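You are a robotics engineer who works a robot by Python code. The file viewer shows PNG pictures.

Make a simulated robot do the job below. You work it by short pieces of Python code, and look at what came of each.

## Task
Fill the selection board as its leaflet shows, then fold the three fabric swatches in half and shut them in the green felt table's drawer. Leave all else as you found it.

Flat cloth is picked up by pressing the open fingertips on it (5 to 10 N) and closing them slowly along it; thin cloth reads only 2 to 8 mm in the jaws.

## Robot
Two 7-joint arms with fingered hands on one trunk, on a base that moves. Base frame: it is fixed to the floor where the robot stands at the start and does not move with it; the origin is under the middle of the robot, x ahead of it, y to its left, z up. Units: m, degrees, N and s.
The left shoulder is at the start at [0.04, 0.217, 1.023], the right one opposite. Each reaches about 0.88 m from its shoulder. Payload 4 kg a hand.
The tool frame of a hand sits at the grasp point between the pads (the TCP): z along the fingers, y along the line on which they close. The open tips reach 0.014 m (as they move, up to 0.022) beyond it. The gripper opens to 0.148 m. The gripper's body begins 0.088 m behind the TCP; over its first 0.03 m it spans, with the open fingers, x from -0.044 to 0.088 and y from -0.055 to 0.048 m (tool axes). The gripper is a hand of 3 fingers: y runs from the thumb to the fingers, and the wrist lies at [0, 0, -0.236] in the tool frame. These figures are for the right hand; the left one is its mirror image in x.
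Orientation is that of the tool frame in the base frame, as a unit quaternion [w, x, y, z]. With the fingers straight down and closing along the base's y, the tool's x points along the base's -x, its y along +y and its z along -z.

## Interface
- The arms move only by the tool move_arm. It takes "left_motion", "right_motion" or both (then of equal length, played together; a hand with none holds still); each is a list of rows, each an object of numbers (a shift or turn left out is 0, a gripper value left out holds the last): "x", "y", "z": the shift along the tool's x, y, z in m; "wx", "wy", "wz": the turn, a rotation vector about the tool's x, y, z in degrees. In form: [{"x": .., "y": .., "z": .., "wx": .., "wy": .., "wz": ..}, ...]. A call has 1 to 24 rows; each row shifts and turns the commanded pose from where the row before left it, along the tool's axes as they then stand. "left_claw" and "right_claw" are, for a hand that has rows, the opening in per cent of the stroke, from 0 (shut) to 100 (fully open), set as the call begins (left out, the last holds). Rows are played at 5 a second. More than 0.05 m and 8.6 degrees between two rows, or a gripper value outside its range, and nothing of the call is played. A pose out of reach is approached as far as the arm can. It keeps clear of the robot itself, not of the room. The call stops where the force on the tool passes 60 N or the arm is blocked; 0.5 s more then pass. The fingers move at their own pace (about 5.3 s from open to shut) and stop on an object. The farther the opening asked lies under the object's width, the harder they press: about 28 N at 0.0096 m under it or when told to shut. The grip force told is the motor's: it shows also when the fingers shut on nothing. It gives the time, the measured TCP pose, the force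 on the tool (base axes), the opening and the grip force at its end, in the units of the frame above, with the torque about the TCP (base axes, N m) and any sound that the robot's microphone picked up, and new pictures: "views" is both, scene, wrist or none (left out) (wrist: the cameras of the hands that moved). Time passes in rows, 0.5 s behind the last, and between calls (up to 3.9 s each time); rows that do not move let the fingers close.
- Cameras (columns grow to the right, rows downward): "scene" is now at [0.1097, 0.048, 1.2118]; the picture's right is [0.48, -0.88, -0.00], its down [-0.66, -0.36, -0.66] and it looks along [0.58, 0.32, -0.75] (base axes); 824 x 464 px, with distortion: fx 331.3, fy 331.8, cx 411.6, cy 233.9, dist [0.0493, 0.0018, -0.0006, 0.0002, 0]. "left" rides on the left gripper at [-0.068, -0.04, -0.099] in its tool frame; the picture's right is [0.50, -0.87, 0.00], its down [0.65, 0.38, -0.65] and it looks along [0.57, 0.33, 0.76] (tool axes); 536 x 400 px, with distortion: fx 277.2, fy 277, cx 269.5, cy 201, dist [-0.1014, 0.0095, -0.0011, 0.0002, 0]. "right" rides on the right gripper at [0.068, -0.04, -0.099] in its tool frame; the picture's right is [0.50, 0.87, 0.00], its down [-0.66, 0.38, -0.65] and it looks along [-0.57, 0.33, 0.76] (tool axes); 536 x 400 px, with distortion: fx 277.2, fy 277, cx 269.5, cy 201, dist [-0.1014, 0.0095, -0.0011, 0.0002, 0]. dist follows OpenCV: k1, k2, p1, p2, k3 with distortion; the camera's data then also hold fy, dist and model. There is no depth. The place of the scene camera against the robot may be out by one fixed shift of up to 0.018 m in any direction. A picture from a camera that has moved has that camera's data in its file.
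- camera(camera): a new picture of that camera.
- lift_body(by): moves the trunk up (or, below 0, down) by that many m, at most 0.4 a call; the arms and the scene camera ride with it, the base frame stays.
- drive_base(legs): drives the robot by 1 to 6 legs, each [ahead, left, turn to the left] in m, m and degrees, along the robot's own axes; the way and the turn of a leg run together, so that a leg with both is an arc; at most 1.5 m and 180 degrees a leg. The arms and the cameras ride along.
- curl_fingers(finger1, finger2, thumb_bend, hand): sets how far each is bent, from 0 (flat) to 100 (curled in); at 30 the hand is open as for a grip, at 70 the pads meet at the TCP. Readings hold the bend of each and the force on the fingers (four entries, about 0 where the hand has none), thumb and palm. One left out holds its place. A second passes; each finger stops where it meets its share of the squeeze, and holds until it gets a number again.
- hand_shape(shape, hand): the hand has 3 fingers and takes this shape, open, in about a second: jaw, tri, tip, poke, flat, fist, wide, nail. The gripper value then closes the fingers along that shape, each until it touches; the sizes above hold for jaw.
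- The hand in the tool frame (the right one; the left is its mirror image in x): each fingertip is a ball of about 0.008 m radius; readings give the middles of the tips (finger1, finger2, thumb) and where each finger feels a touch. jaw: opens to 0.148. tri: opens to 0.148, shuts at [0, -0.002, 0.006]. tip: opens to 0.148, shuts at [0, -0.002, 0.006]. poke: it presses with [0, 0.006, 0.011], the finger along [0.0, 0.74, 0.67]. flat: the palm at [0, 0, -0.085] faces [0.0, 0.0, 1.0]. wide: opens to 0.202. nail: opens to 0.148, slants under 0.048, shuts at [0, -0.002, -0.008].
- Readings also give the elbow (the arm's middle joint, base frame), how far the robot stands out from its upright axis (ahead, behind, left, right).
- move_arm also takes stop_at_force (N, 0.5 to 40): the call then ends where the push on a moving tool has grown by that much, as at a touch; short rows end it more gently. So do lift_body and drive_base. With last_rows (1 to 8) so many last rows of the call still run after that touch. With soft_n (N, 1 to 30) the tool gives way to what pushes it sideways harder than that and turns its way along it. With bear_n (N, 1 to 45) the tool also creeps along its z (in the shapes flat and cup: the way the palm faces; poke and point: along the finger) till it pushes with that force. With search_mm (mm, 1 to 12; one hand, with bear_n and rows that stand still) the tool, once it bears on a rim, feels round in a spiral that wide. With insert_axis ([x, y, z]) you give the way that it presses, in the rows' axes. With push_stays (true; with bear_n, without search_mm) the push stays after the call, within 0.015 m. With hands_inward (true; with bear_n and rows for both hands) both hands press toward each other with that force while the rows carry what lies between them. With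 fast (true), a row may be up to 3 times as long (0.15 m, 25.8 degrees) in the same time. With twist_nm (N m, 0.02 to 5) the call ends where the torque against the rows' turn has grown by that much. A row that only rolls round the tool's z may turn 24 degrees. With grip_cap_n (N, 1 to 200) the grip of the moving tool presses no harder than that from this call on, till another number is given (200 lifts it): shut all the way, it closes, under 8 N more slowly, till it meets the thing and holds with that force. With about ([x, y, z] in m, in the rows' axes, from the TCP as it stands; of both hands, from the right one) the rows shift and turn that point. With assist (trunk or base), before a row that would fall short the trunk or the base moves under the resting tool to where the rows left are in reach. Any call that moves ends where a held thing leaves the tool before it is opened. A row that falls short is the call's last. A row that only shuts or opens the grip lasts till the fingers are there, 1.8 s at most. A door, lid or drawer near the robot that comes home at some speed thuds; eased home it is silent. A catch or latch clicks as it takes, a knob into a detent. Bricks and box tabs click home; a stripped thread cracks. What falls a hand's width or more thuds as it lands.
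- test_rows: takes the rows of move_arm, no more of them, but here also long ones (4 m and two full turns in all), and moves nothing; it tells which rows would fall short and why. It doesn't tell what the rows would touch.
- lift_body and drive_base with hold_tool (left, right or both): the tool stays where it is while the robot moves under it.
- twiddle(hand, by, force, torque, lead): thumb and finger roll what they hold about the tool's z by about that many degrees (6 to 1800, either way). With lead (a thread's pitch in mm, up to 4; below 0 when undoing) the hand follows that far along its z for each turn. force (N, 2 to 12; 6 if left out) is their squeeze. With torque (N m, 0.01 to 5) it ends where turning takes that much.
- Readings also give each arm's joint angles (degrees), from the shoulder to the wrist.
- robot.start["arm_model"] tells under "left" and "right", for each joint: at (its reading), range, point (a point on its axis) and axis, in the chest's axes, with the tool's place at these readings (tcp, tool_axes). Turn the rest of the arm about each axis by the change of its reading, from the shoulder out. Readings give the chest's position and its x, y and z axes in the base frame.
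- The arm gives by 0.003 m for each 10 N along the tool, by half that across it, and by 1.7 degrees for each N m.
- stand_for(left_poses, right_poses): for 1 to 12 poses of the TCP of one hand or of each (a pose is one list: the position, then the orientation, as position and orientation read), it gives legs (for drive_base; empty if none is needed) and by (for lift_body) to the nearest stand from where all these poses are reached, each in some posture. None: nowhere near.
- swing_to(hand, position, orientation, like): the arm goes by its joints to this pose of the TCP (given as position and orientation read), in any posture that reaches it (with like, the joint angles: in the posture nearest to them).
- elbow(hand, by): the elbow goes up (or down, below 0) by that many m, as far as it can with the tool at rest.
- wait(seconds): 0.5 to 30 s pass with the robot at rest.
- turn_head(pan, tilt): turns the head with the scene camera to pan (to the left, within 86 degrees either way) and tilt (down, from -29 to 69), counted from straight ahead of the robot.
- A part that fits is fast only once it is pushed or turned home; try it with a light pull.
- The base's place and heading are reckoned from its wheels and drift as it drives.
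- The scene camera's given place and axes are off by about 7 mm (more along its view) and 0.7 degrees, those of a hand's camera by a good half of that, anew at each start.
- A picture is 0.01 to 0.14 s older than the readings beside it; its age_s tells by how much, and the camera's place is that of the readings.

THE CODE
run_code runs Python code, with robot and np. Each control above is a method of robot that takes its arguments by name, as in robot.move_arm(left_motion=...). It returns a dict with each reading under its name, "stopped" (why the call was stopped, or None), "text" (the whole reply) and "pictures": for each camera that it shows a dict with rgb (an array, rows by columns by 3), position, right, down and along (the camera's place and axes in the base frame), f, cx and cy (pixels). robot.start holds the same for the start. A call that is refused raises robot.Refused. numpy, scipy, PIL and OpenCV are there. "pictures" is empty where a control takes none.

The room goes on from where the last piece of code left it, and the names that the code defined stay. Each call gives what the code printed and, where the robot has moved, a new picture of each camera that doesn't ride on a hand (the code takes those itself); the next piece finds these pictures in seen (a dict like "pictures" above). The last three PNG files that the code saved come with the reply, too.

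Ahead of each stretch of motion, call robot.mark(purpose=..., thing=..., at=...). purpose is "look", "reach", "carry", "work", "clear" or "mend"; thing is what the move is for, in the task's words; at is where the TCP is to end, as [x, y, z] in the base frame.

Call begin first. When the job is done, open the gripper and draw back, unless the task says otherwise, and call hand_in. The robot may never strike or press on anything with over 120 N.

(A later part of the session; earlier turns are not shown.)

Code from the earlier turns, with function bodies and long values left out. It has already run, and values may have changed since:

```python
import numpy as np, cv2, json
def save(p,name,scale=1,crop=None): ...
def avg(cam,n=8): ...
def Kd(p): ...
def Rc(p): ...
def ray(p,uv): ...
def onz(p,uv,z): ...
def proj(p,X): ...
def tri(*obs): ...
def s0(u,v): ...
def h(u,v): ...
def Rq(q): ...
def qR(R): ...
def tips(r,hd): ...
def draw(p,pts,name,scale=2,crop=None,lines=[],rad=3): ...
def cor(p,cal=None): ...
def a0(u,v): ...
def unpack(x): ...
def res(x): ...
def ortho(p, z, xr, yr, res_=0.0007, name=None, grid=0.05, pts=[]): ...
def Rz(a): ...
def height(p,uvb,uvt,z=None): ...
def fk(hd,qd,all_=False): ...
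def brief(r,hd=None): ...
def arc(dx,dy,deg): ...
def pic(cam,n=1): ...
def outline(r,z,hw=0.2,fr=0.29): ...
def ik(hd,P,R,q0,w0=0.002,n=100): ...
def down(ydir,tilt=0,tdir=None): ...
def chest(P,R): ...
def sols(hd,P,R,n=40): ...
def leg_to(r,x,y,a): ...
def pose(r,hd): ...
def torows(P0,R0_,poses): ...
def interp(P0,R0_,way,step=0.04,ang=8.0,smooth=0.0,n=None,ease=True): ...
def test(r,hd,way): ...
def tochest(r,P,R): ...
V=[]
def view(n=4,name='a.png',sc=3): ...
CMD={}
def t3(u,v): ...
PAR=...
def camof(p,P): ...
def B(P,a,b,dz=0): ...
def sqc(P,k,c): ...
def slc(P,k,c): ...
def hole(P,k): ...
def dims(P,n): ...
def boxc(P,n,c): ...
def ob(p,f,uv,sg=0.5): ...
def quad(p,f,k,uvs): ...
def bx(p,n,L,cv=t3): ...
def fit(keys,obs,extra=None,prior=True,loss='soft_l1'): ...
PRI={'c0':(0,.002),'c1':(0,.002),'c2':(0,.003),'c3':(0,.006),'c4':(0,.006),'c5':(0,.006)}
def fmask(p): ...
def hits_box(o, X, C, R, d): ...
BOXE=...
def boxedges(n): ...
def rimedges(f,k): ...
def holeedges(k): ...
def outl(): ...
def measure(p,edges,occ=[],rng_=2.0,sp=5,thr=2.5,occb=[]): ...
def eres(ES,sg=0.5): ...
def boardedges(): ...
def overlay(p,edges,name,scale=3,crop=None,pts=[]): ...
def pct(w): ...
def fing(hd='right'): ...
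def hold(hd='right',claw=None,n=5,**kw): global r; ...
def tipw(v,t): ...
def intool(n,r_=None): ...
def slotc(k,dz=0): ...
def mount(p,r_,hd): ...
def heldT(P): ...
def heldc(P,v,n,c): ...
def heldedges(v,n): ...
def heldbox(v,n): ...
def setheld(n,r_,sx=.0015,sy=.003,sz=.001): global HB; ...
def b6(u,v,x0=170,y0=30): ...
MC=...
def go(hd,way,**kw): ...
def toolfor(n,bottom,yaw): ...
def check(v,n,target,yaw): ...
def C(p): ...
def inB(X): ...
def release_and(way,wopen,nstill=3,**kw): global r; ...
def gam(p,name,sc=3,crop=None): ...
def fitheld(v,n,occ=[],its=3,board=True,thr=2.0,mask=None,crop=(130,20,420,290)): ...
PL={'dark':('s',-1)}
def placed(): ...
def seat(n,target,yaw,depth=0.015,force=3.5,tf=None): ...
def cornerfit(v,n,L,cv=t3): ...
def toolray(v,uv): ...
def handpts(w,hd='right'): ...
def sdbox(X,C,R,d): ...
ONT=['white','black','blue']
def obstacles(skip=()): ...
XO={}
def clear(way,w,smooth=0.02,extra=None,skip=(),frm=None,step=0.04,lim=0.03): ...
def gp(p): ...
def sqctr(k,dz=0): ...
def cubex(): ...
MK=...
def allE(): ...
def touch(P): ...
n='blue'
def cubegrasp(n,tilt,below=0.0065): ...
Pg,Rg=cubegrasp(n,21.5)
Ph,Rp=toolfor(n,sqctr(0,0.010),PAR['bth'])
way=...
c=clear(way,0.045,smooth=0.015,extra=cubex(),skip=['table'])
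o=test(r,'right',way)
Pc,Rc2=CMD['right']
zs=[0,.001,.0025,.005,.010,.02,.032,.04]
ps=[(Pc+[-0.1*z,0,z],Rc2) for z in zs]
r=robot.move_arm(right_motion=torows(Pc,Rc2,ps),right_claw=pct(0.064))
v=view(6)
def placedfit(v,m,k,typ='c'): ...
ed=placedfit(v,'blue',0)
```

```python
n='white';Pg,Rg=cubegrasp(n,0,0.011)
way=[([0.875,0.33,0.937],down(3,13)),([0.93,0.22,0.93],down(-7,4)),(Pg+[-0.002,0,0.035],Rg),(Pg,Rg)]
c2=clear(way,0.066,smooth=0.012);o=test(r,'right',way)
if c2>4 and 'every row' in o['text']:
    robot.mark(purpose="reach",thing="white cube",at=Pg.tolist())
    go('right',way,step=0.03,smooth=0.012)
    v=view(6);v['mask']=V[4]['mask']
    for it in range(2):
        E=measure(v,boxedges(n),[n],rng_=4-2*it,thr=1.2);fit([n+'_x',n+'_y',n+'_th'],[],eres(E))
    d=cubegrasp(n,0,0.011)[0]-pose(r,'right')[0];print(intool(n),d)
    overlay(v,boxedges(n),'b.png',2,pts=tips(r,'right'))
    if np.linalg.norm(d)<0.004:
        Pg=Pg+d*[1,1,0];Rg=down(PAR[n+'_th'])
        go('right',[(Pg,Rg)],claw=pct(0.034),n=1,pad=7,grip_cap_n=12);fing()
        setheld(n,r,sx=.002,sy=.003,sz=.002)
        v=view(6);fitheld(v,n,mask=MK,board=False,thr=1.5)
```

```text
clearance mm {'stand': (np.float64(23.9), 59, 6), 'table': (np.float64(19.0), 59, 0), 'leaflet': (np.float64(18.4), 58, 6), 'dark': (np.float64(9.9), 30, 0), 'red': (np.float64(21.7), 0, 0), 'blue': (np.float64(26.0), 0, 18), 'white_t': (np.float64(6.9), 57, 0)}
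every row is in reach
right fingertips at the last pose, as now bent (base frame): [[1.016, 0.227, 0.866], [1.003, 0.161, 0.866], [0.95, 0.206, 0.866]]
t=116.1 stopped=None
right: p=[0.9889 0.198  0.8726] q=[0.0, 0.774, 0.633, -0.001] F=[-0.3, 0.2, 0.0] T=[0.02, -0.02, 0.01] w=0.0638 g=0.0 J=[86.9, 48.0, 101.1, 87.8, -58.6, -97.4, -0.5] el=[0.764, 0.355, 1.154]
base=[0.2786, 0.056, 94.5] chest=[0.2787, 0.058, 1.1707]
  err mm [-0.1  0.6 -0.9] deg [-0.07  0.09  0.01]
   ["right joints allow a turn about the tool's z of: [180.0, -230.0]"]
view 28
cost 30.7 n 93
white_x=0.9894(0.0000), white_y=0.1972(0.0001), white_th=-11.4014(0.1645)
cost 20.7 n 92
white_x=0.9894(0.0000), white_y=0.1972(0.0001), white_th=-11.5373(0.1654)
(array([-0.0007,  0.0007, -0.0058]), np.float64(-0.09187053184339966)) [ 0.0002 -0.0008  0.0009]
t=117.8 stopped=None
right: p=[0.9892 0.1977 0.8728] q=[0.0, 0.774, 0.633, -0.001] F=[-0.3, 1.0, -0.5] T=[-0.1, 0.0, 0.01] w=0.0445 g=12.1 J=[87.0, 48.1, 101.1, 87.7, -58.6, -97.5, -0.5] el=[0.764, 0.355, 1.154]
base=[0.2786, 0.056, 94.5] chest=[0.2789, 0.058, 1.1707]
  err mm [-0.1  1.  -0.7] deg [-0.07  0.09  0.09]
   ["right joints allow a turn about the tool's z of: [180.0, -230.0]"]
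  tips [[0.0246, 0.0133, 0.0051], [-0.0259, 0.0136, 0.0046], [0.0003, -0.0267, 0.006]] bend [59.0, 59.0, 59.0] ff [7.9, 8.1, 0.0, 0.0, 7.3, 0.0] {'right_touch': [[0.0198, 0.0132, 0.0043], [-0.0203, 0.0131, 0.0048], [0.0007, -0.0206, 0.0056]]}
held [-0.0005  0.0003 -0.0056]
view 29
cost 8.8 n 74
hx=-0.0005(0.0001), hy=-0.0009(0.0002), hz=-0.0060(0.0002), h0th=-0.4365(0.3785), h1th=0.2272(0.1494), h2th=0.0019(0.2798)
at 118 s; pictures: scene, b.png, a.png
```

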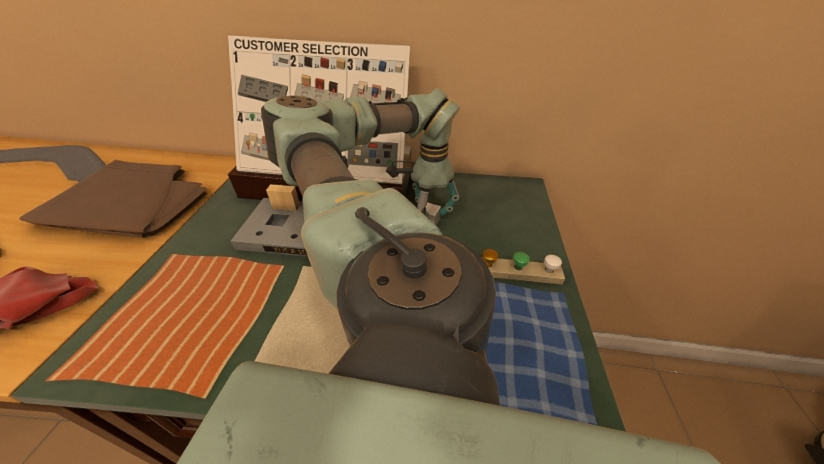

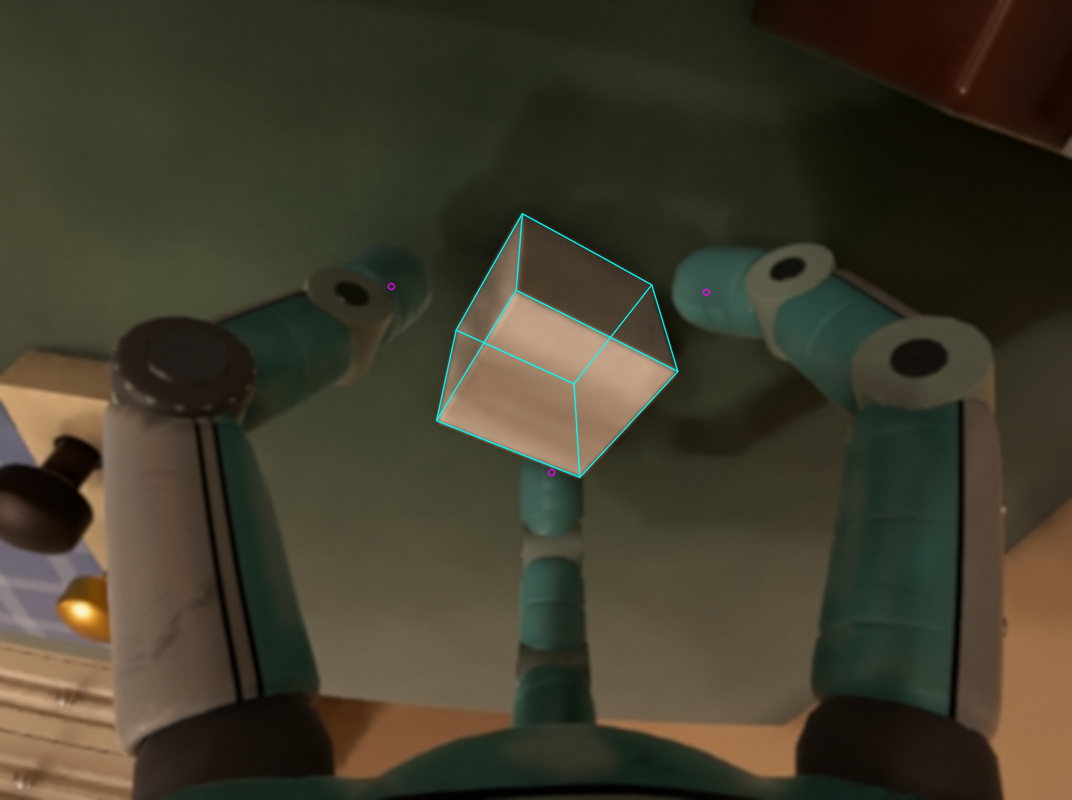

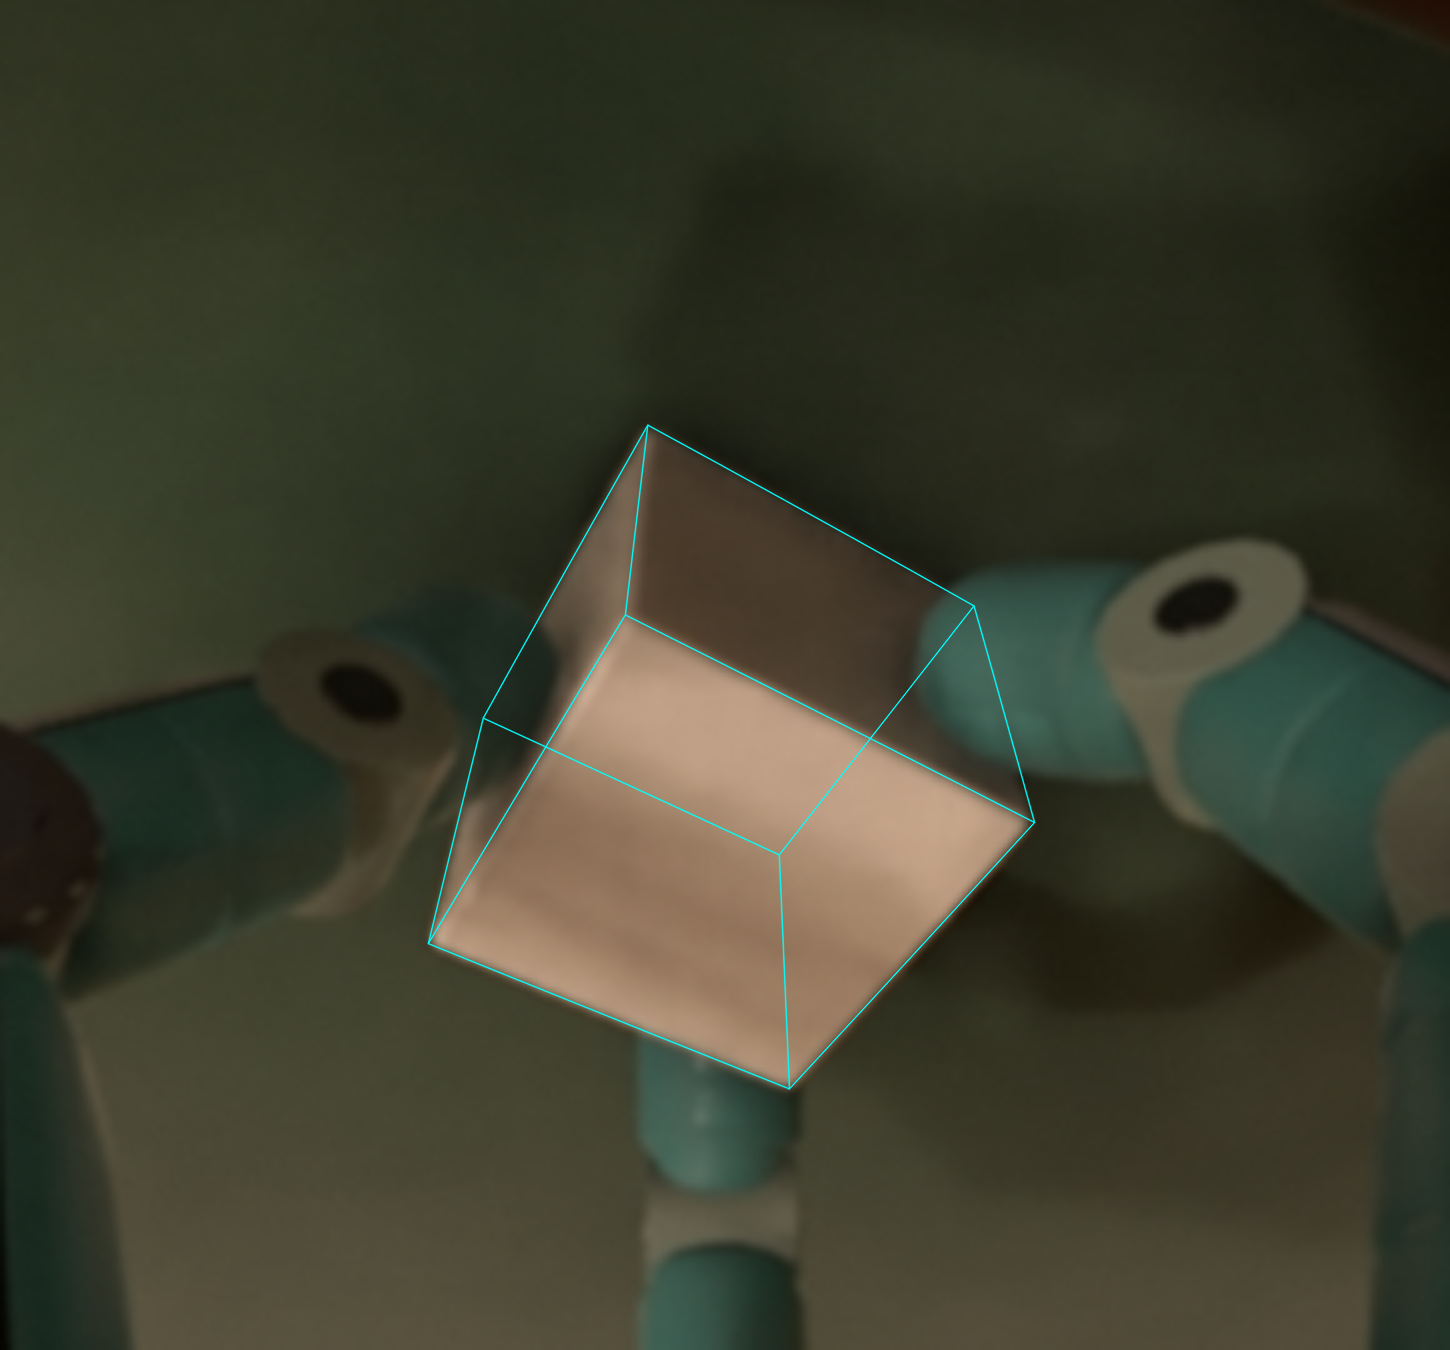

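```python
ONT.remove('white')
Ph,Rp=toolfor(n,sqctr(1,0.010),PAR['bth'])
way=[(Pg+[-0.004,0,0.04],Rg),([0.90,0.245,0.945],down(-3)),([0.868,0.42,0.947],Rp),(Ph+[0,-0.008,0.036],Rp),(Ph,Rp)]
print(Ph);c=clear(way,0.045,smooth=0.015,extra=cubex(),skip=['table']);o=test(r,'right',way)
if c>4 and 'every row' in o['text']:
    robot.mark(purpose="carry",thing="white cube",at=(Ph-[0,0,0.025]).tolist())
    go('right',way,step=0.032,smooth=0.015);fing()
    v=view(8);fitheld(v,n,mask=MK);check(v,n,sqctr(1),PAR['bth'])
```

```text
[0.8685 0.5396 0.9091]
clearance mm {'stand': (np.float64(30.0), 0, 6), 'board': (np.float64(7.9), 59, 33), 'leaflet': (np.float64(23.2), 0, 6), 'dark': (np.float64(27.4), 22, 0), 'red': (np.float64(26.3), 49, 35), 'wood': (np.float64(10.2), 59, 12), 'black': (np.float64(21.2), 25, 34), 'blue': (np.float64(21.5), 47, 35)}
every row is in reach
right fingertips at the last pose, as now bent (base frame): [[0.878, 0.565, 0.904], [0.885, 0.516, 0.904], [0.842, 0.535, 0.905]]
t=121.5 stopped=None
right: p=[0.8678 0.5409 0.9084] q=[-0.003, 0.659, 0.752, -0.006] F=[-0.7, 0.5, -1.4] T=[-0.04, -0.08, 0.02] w=0.0441 g=12.4 J=[92.4, 17.8, 98.9, 67.2, -65.3, -99.4, 32.9] el=[0.604, 0.459, 1.182]
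base=[0.2786, 0.056, 94.5] chest=[0.2783, 0.0596, 1.1719]
  err mm [-0.7  1.3 -0.7] deg [ 0.09  0.25 -0.21]
   ["right joints allow a turn about the tool's z of: [140.0, -260.0]"]
  tips [[0.0248, 0.0137, 0.0047], [-0.024, 0.0143, 0.0053], [0.0001, -0.0265, 0.0048]] bend [59.0, 59.0, 59.0] ff [10.2, 10.2, 0.1, 0.1, 6.4, 0.0] {'right_touch': [[0.0205, 0.0142, 0.0047], [-0.0195, 0.014, 0.0051], [0.0008, -0.0202, 0.0061]]}
view 30
cost 5.4 n 72
hx=-0.0004(0.0001), hy=-0.0003(0.0001), hz=-0.0061(0.0002), h0th=-0.5060(0.2246), h1th=0.4249(0.1534), h2th=-0.0509(0.2215)
cost 5.1 n 46
bx=0.8810(0.0002), by=0.4403(0.0001), bth=7.8151(0.1071)
bottom-target (a,b,z) mm [0.3 1.4 9.4] rot [ 0.3  0.2 -0.3]
at 121 s; pictures: scene, a.png
```

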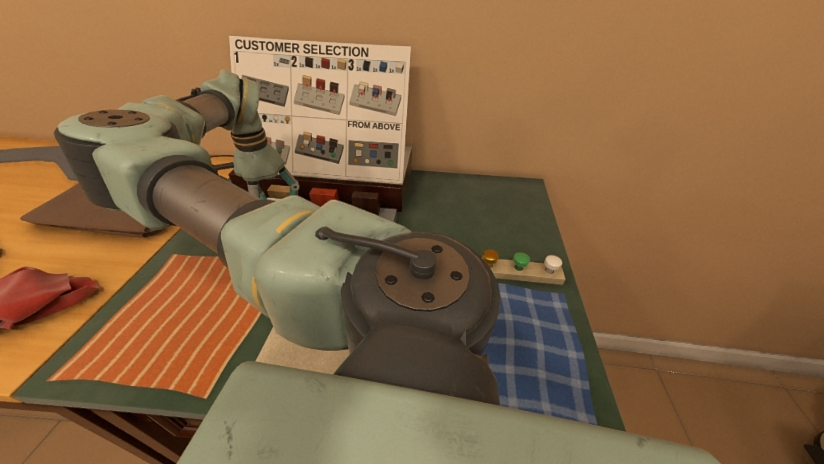

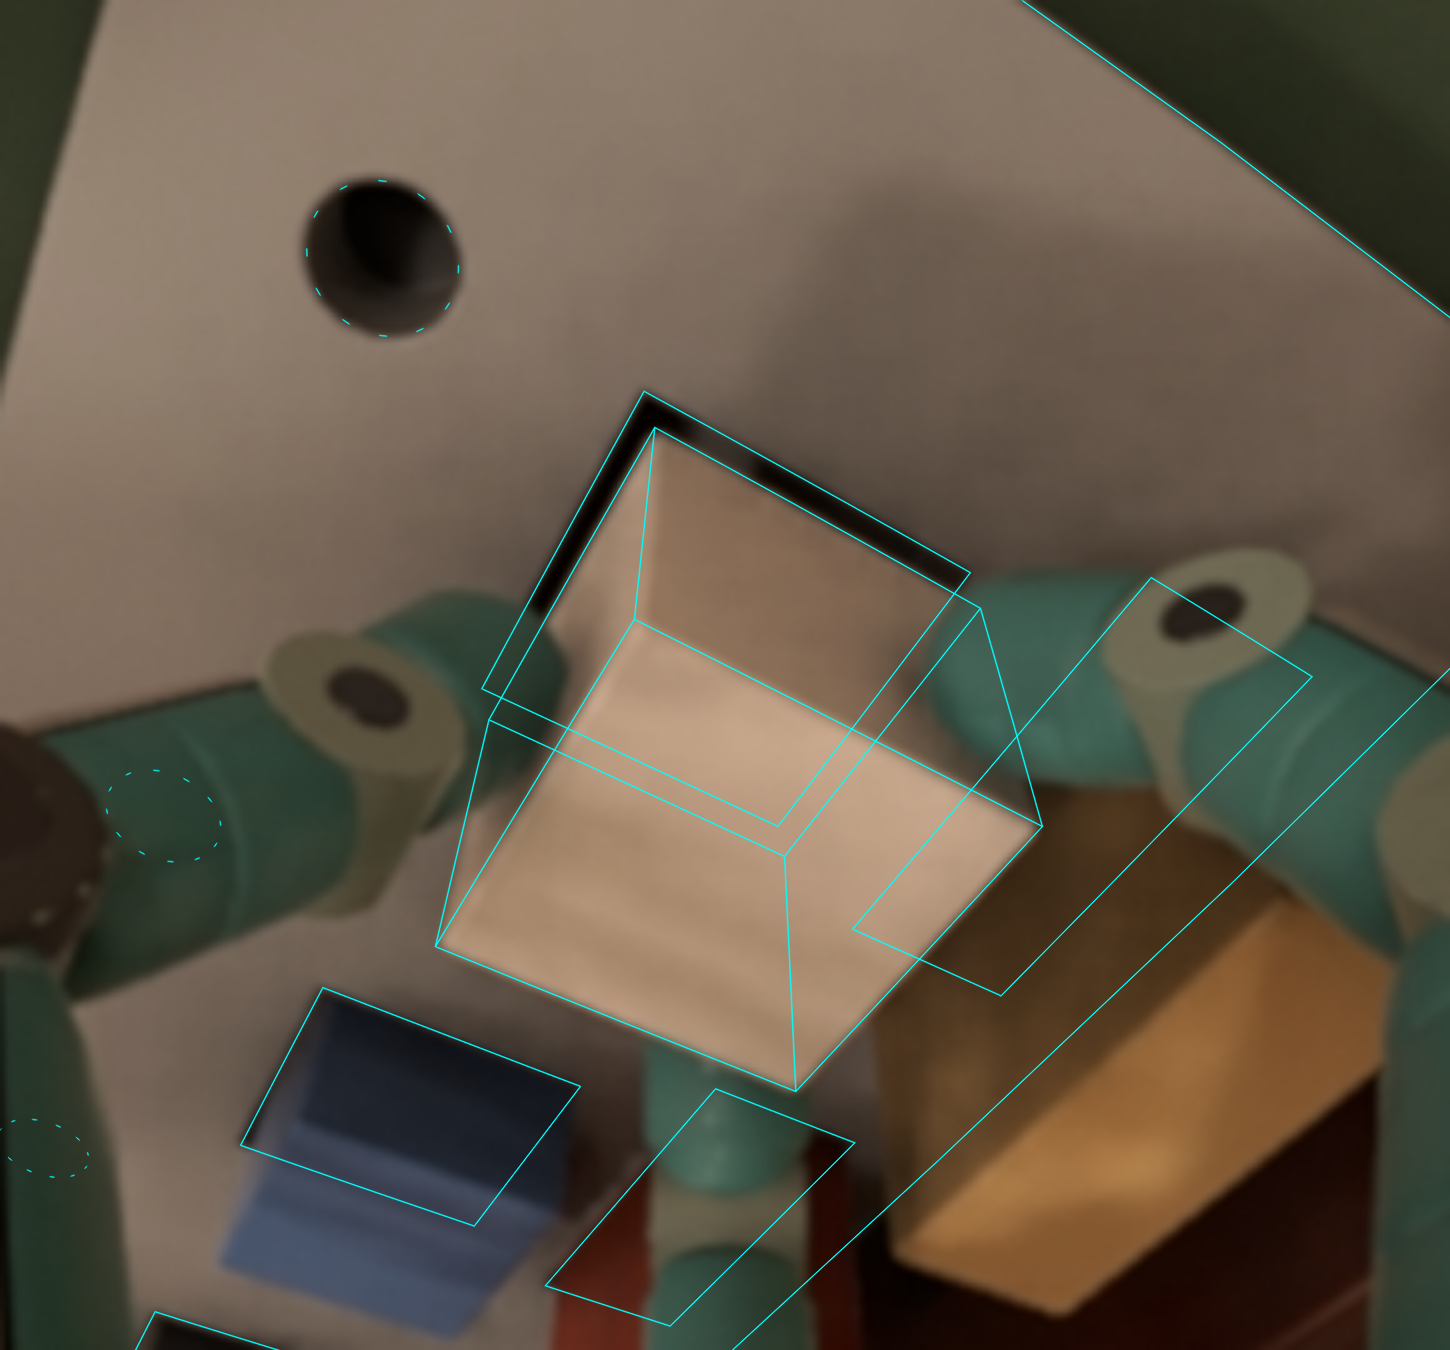

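```python
seat(n,sqctr(1)+Rz(PAR['bth'])@[0,-0.0002,0],PAR['bth'])
v=view(3);check(v,n,sqctr(1),PAR['bth']);gam(v,'a.png',2)
gam(V[9],'b.png',10,(120,200,260,350));gam(V[5],'c.png',10,(0,115,110,215))
```

```text
t=123.8 stopped=stopped in row 8 (right hand): the force on the tool changed by as much as was asked; the commanded pose now lies on the row's line, as far along as the tool got
right: p=[0.8675 0.5393 0.8846] q=[0.002, 0.658, 0.753, -0.007] F=[-0.8, 0.0, -0.8] T=[-0.01, -0.03, 0.02] w=0.0446 g=12.4 J=[89.6, 17.9, 99.9, 66.7, -64.1, -97.7, 32.4] el=[0.605, 0.459, 1.165]
base=[0.2786, 0.056, 94.5] chest=[0.278, 0.0593, 1.1719]
  err mm [-0.6  0.8  4.6] deg [-0.17 -0.15 -0.15]
   ["right joints allow a turn about the tool's z of: [140.0, -260.0]", "stopped in row 8 (right hand): the force on the tool changed by as much as was asked; the commanded pose now lies on the row's line, as far along as the tool got"]
  tips [[0.0251, 0.0148, 0.0044], [-0.0249, 0.0151, 0.0054], [-0.0003, -0.0257, 0.0042]] bend [59.0, 59.0, 59.0] ff [10.9, 10.7, 0.1, 0.0, 6.2, 0.0] {'right_touch': [[0.0194, 0.0146, 0.0049], [-0.0203, 0.0156, 0.0051], [-0.0003, -0.0195, 0.004]]}
view 31
bottom-target (a,b,z) mm [ -0.   -0.4 -14.4] rot [-0.2 -0.1 -0.2]
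at 124 s; pictures: scene, a.png, b.png, c.png
```

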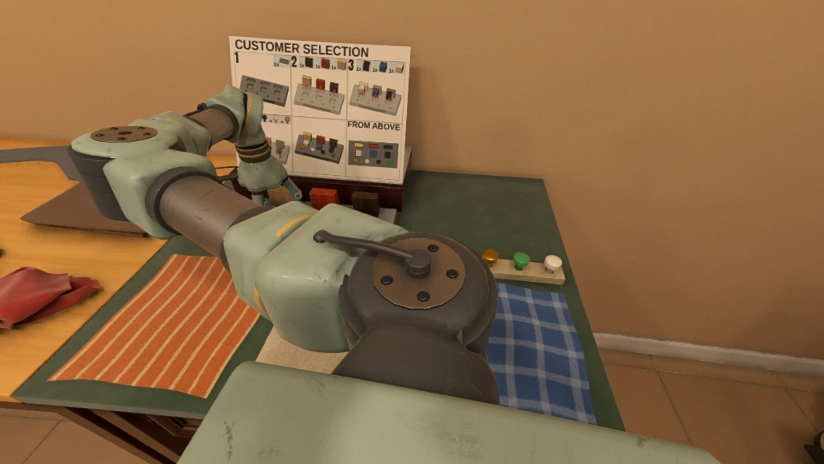

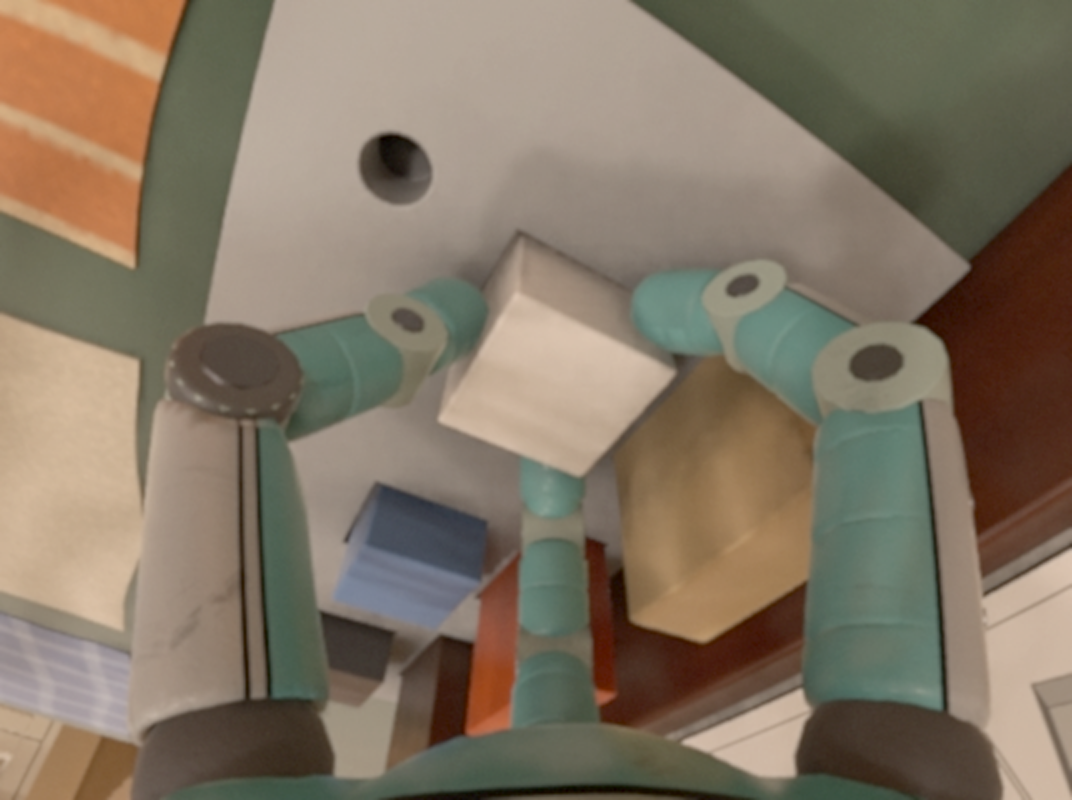

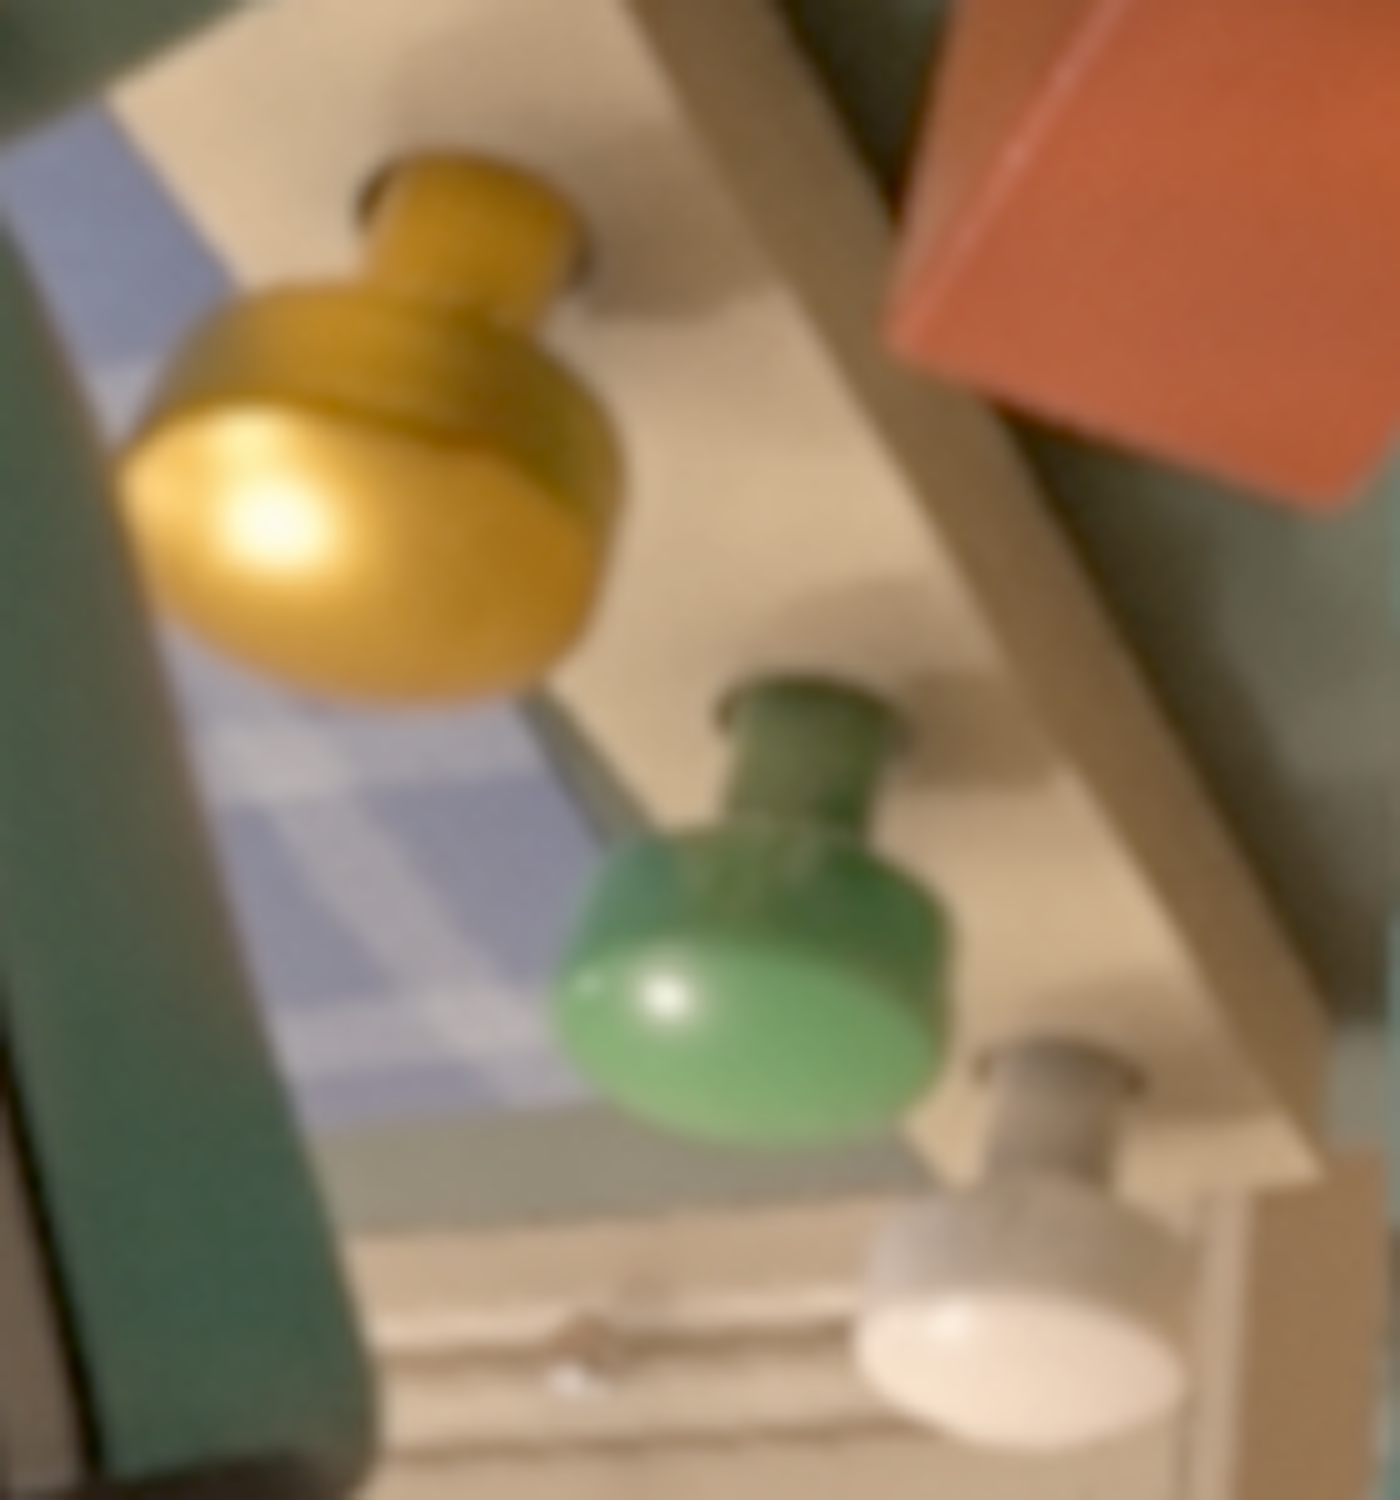

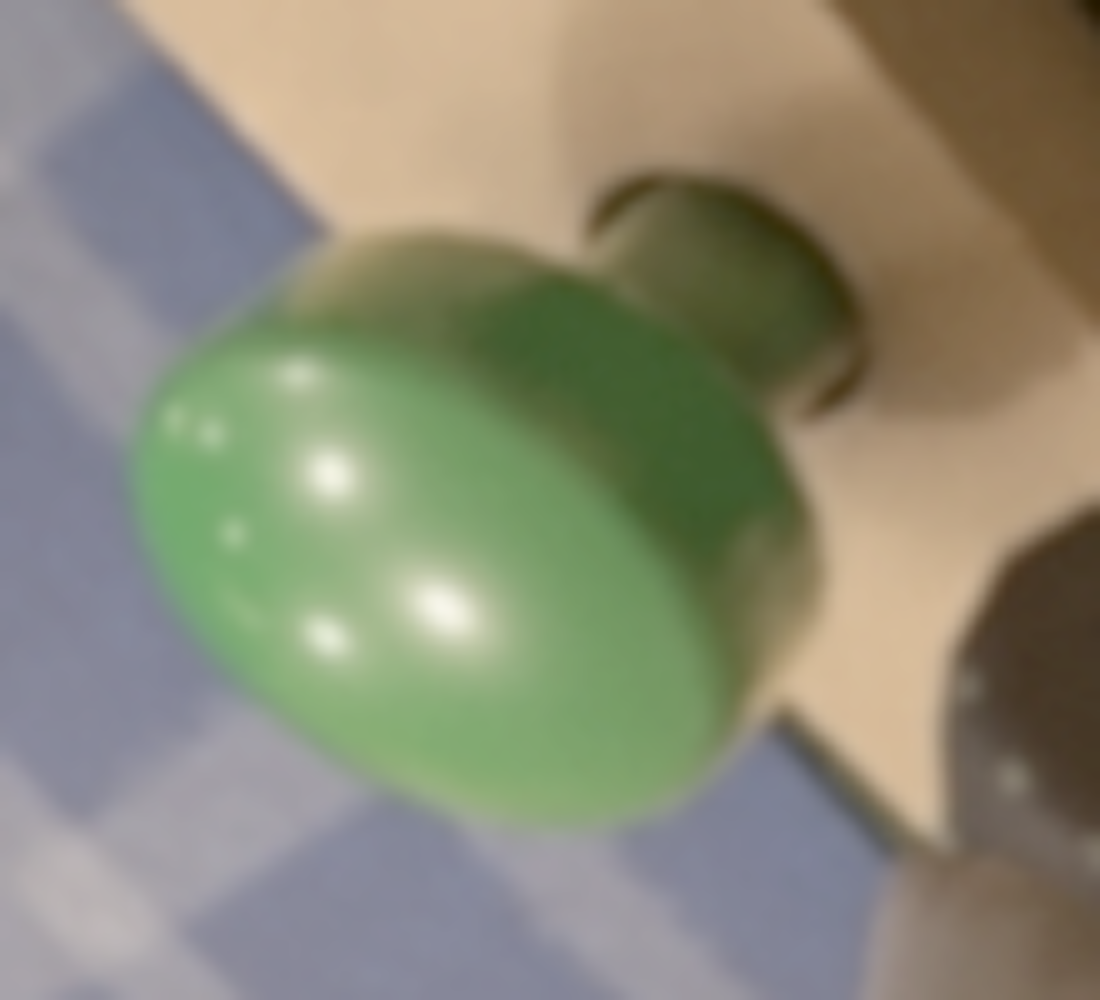

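```python
PL['white']=('c',1)
KN=['kblack','kbrass','kgreen','kwhite']
ini={'kblack':[(V[2],(575,524)),(V[1],(558,866)),(V[6],(148,775))],'kbrass':[(V[2],(616,676)),(V[9],(470,765)),(V[3],(207,80))],'kgreen':[(V[2],(648,790)),(V[9],(586,908)),(V[5],(130,515))],'kwhite':[(V[2],(675,873)),(V[9],(665,1008)),(V[3],(510,547))]}
for k,L in ini.items():
    X,e=tri(*[(C(p),t3(*uv)) for p,uv in L]);print(k,X,e);PAR[k+'_x'],PAR[k+'_y']=X[:2]
for nm,L in dict(rackFLtop=[(V[2],(506,402)),(V[9],(195,352))],rackBLtop=[(V[2],(641,391)),(V[9],(376,292))],rackBRtop=[(V[3],(632,541)),(V[9],(756,950))]).items():
    print(nm,tri(*[(C(p),t3(*uv)) for p,uv in L]))
PAR.update(kR=0.015,kz1=0.876,kz2=0.888,kr=0.006,rz=0.858)
def circ(cf,R,n=24):
    def pt(P,a):
        c,Rm=cf(P);return c+Rm@np.array([np.cos(a),np.sin(a),0])*P[R]
    return [(a,(lambda P,a=a:pt(P,a-.03),lambda P,a=a:pt(P,a+.03))) for a in np.arange(n)*2*np.pi/n]
def knobedges(p,frame,z1,z2,zb,foot=False):
    """frame(P,z) -> centre, axes at height z along the knob"""
    cam=C(p);c,Rm=frame(PAR,z2(PAR));d=Rm.T@(cam['position']-c);a0=np.arctan2(d[1],d[0]);rho=np.hypot(d[0],d[1])
    ed=[];lim=np.arccos(min(.99,PAR['kR']/rho))
    for a,e in circ(lambda P:frame(P,z1(P)),'kR'):
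        if np.cos(a-a0)>np.cos(lim-.15): ed.append(e)
    for a,e in circ(lambda P:frame(P,z2(P)),'kR'):
        if np.cos(a-a0)>-0.55: ed.append(e)
    def pt(P,z,R,a):
        c,Rm=frame(P,z);return c+Rm@np.array([np.cos(a),np.sin(a),0])*R
    for sg in(-1,1):
        a=a0+sg*lim;ed.append((lambda P,a=a:pt(P,z1(P),P['kR'],a),lambda P,a=a:pt(P,z2(P),P['kR'],a)))
        a=a0+sg*np.arccos(PAR['kr']/rho);hid=PAR['kR']*(d[2]+z2(PAR)-z1(PAR))/max(rho-PAR['kR'],1e-3)+.001
        if z1(PAR)-hid>zb(PAR)+.002: ed.append((lambda P,a=a:pt(P,zb(P),P['kr'],a),lambda P,a=a,hid=hid:pt(P,z1(P)-hid,P['kr'],a)))
    if foot:
        for a,e in circ(lambda P:frame(P,zb(P)),'kr',12):
            if np.cos(a-a0)>0.2: ed.append(e)
    return ed
def rackknob(p,k): return knobedges(p,lambda P,z:(np.array([P[k+'_x'],P[k+'_y'],z]),np.eye(3)),lambda P:P['kz1'],lambda P:P['kz2'],lambda P:P['rz']+.001)
V[9]['mask']=V[4]['mask'];V[5]['mask']=MC;V[28]['mask']=V[4]['mask']
KV=[(V[2],KN),(V[9],KN[1:]),(V[3],KN[1:]),(V[5],['kgreen']),(V[4],['kgreen']),(V[28],['kblack']),(V[8],['kblack']),(V[1],['kblack'])];V[8]['mask']=MC
for it in range(3):
    E=sum([measure(p,rackknob(p,k),rng_=4 if it==0 else 2,thr=2) for p,ks in KV for k in ks],[])
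    fit([k+a for k in KN for a in('_x','_y')]+['kR','kz1','kz2','kr'],[],eres(E),loss='cauchy' if it else 'soft_l1')
overlay(V[9],sum([rackknob(V[9],k) for k in KN[1:]],[]),'a.png',9,(120,200,260,350))
overlay(V[2],sum([rackknob(V[2],k) for k in KN],[]),'b.png',8,(160,130,260,310))
```

```text
kblack [0.8536 0.1055 0.8814] [0.0003, 0.0002, 0.0004]
kbrass [0.8619 0.0451 0.8849] [0.0009, 0.0008, 0.001]
kgreen [ 0.8703 -0.0159  0.885 ] [0.0004, 0.0003, 0.0004]
kwhite [ 0.8782 -0.0773  0.8852] [0.0009, 0.0009, 0.0003]
rackFLtop (array([0.83  , 0.1298, 0.8558]), [0.0, 0.0])
rackBLtop (array([0.8703, 0.1359, 0.8562]), [0.0005, 0.0005])
rackBRtop (array([ 0.9013, -0.1016,  0.8557]), [0.0002, 0.0002])
cost 256.8 n 406
kblack_x=0.8535(0.0001), kblack_y=0.1060(0.0002), kbrass_x=0.8622(0.0001), kbrass_y=0.0446(0.0001), kgreen_x=0.8701(0.0001), kgreen_y=-0.0167(0.0001), kwhite_x=0.8784(0.0001), kwhite_y=-0.0775(0.0002), kR=0.0153(0.0000), kz1=0.8755(0.0001), kz2=0.8864(0.0001), kr=0.0065(0.0001)
cost 124.9 n 403
kblack_x=0.8534(0.0001), kblack_y=0.1058(0.0002), kbrass_x=0.8622(0.0001), kbrass_y=0.0447(0.0001), kgreen_x=0.8701(0.0001), kgreen_y=-0.0166(0.0001), kwhite_x=0.8784(0.0001), kwhite_y=-0.0776(0.0002), kR=0.0153(0.0001), kz1=0.8756(0.0001), kz2=0.8864(0.0001), kr=0.0065(0.0001)
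cost 124.7 n 403
kblack_x=0.8534(0.0001), kblack_y=0.1058(0.0002), kbrass_x=0.8622(0.0001), kbrass_y=0.0447(0.0001), kgreen_x=0.8701(0.0001), kgreen_y=-0.0167(0.0001), kwhite_x=0.8784(0.0001), kwhite_y=-0.0776(0.0002), kR=0.0153(0.0001), kz1=0.8756(0.0001), kz2=0.8864(0.0001), kr=0.0065(0.0001)
at 124 s; pictures: a.png, b.png
```

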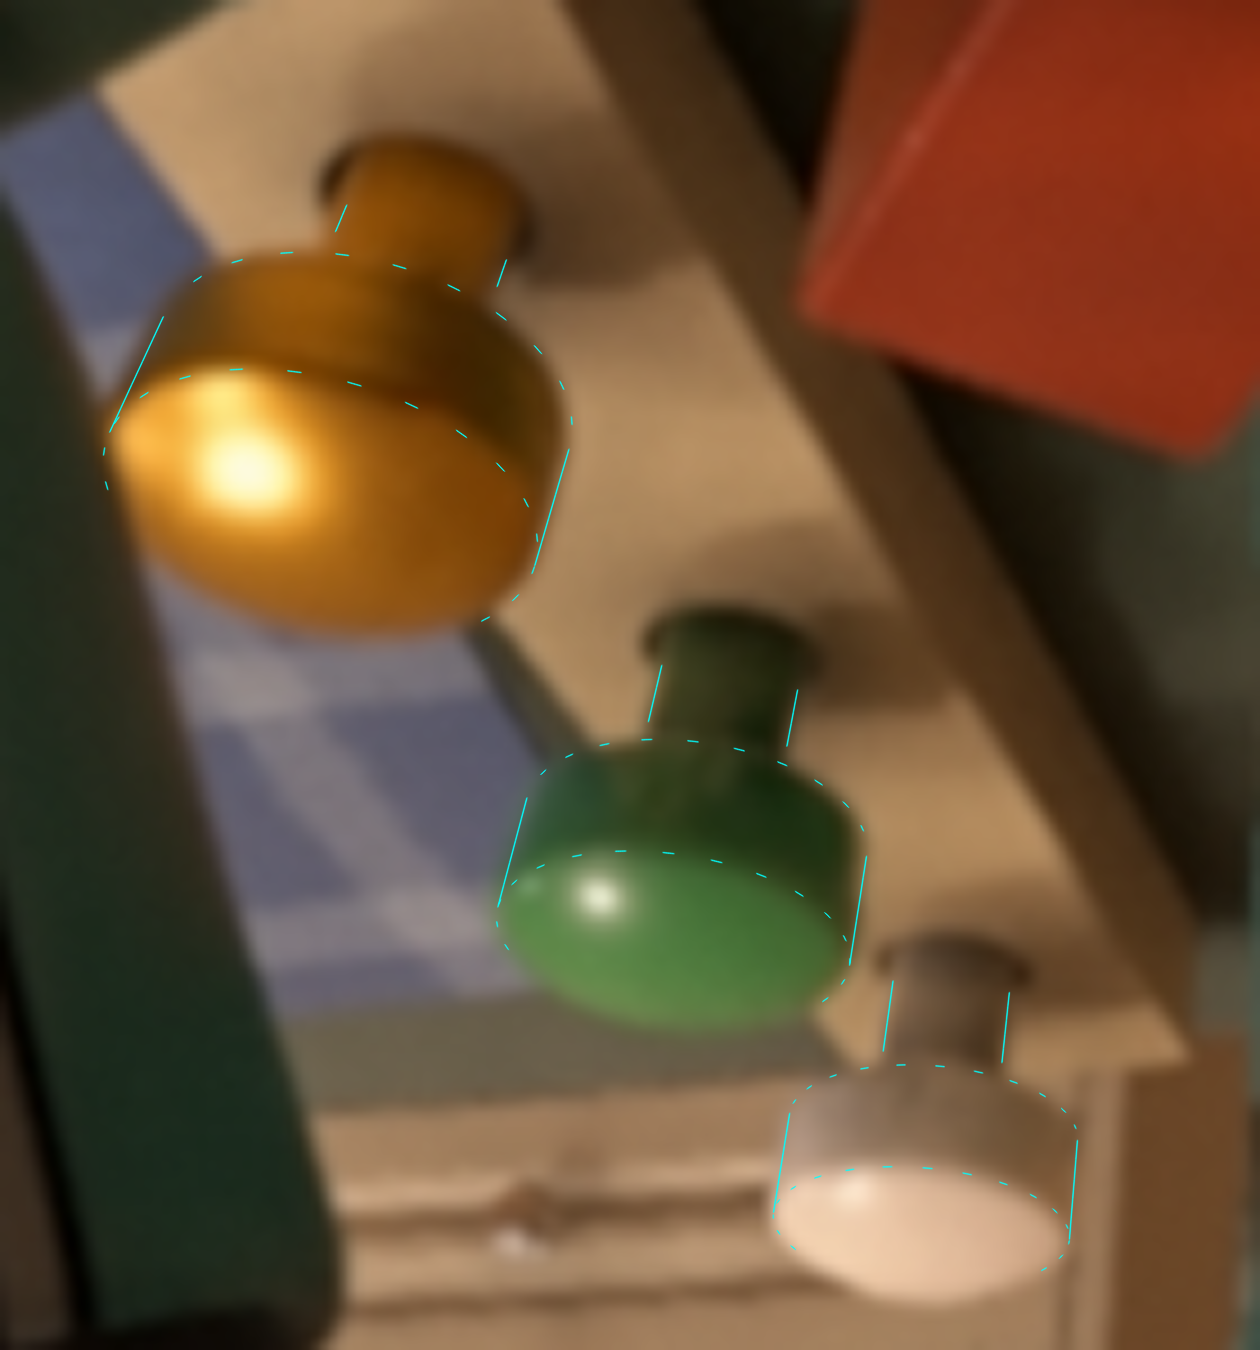

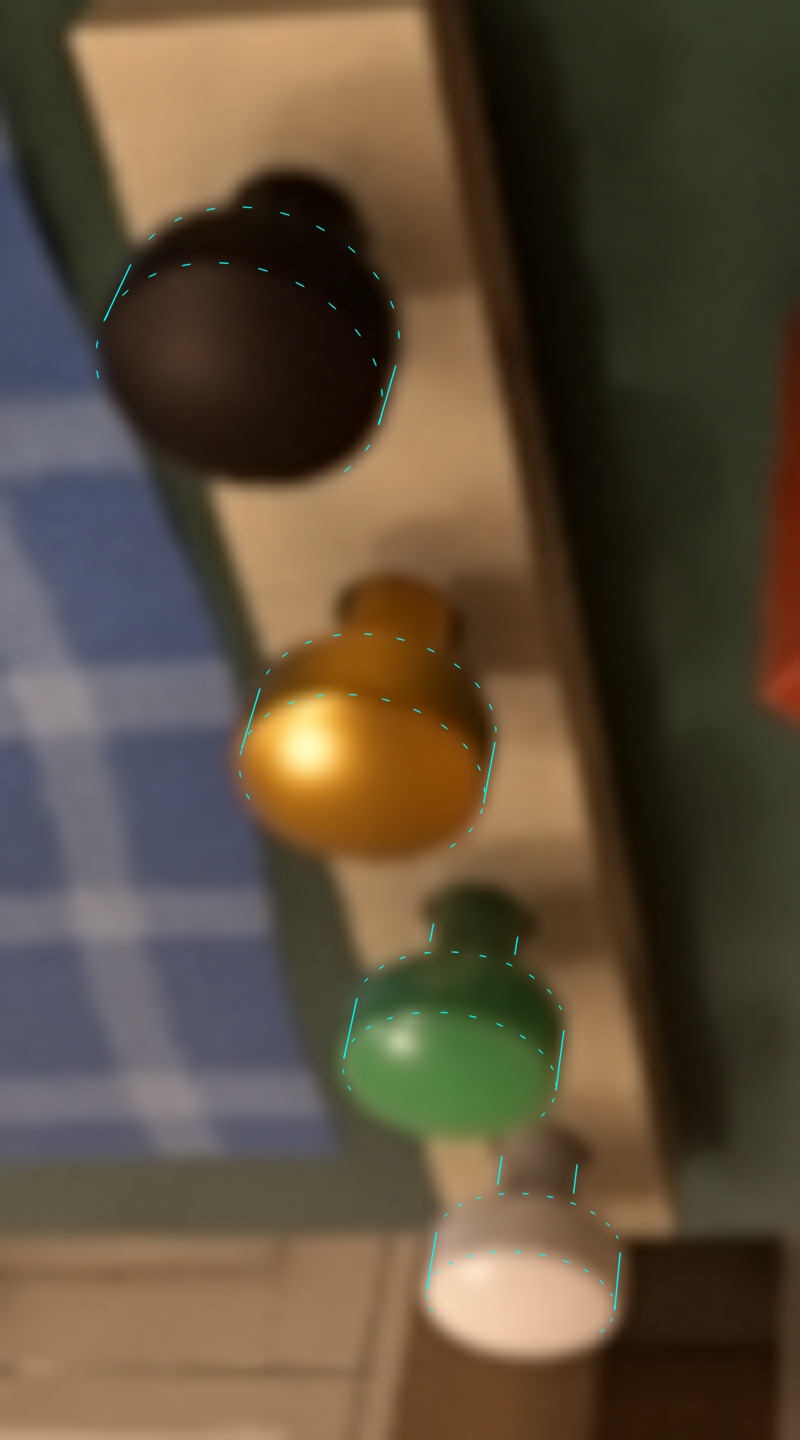

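```python
PAR['rz']=0.856
def setknobs():
    XO.clear()
    for k in KON: XO[k]=(np.array([PAR[k+'_x'],PAR[k+'_y'],0.8756]),Rz(7.7),(.026,.026,.014))
    for k,i in KPL.items(): XO[k]=(hole(PAR,i)+[0,0,.014],Rz(7.7),(.026,.026,.015))
    XO['rack']=(np.array([.866,.014,.84]),Rz(7.7),(.041,.24,.016))
KON=list(KN);KPL={};setknobs()
Pm,Rm=pose(r,'right');CMD['right']=(Pm+(CMD['right'][0]-Pm)*.3,CMD['right'][1])
k='kgreen';Rg=down(7.7);Pg=np.array([PAR[k+'_x'],PAR[k+'_y'],0.8865])
Pc,Rc2=CMD['right'];up=(Pc+[-0.002,0,0.04],Rc2)
way=[([0.86,0.46,0.935],Rg),([0.86,0.05,0.935],Rg),(Pg+[0,0,0.035],Rg),(Pg,Rg)]
c1=clear([up],0.06);c2=clear(way,0.058,frm=up,smooth=0.012);o=test(r,'right',[up]+way)
if c2>4 and c1>0 and 'every row' in o['text']:
    robot.mark(purpose="clear",thing="white cube",at=up[0].tolist())
    release_and([up],0.06,nstill=3,step=0.02,smooth=0)
    robot.mark(purpose="reach",thing="green knob",at=Pg.tolist())
    go('right',way,step=0.04,smooth=0.012,claw=pct(0.056))
    v=view(6);v['mask']=V[4]['mask']
    for it in range(2):
        E=measure(v,rackknob(v,k),rng_=4-2*it,thr=1.5);fit([k+'_x',k+'_y'],[],eres(E))
    P_,R_=pose(r,'right');print(R_.T@([PAR[k+'_x'],PAR[k+'_y'],.881]-P_))
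    overlay(v,rackknob(v,k),'a.png',pts=tips(r,'right'))
```

```text
clearance mm {'board': (np.float64(3.5), 0, 0), 'red': (np.float64(12.8), 0, 15), 'wood': (np.float64(10.6), 0, 13), 'blue': (np.float64(29.5), 0, 12), 'white': (np.float64(4.2), 0, 0)}
clearance mm {'red': (np.float64(20.9), 2, 10), 'wood': (np.float64(15.5), 0, 1), 'blue': (np.float64(26.4), 4, 9), 'white': (np.float64(20.9), 0, 0), 'kbrass': (np.float64(5.4), 59, 2), 'kgreen': (np.float64(11.3), 59, 9), 'kwhite': (np.float64(5.4), 59, 11), 'rack': (np.float64(16.0), 59, 0)}
every row is in reach
right fingertips at the last pose, as now bent (base frame): [[0.883, 0.01, 0.88], [0.89, -0.04, 0.88], [0.846, -0.021, 0.881]]
7 rows
t=126.7 stopped=None
right: p=[0.8656 0.5393 0.9246] q=[0.002, 0.658, 0.753, -0.007] F=[0.0, 0.1, -0.7] T=[-0.02, 0.01, -0.01] w=0.061 g=0.1 J=[93.9, 17.2, 97.7, 67.9, -66.0, -100.9, 33.6] el=[0.601, 0.46, 1.192]
base=[0.2786, 0.056, 94.5] chest=[0.2779, 0.0592, 1.1719]
  err mm [-0.1  0.2 -0. ] deg [-0.17 -0.15 -0.15]
t=130.4 stopped=None
right: p=[ 0.8699 -0.0168  0.8872] q=[0.0, 0.659, 0.752, -0.001] F=[0.1, 0.2, -0.9] T=[-0.03, 0.02, 0.0] w=0.0549 g=0.0 J=[77.7, 65.8, 106.4, 114.8, -49.8, -105.9, -61.1] el=[0.826, 0.256, 1.14]
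base=[0.2786, 0.056, 94.5] chest=[0.2786, 0.0574, 1.1734]
  err mm [-0.2 -0.1  0.7] deg [-0.09  0.08 -0.16]
   ["right joints allow a turn about the tool's z of: [240.0, -160.0]"]
view 32
cost 40.0 n 31
kgreen_x=0.8701(0.0001), kgreen_y=-0.0161(0.0001)
cost 18.7 n 29
kgreen_x=0.8703(0.0001), kgreen_y=-0.0162(0.0001)
[0.0006 0.0004 0.0062]
at 130 s; pictures: scene, a.png
```

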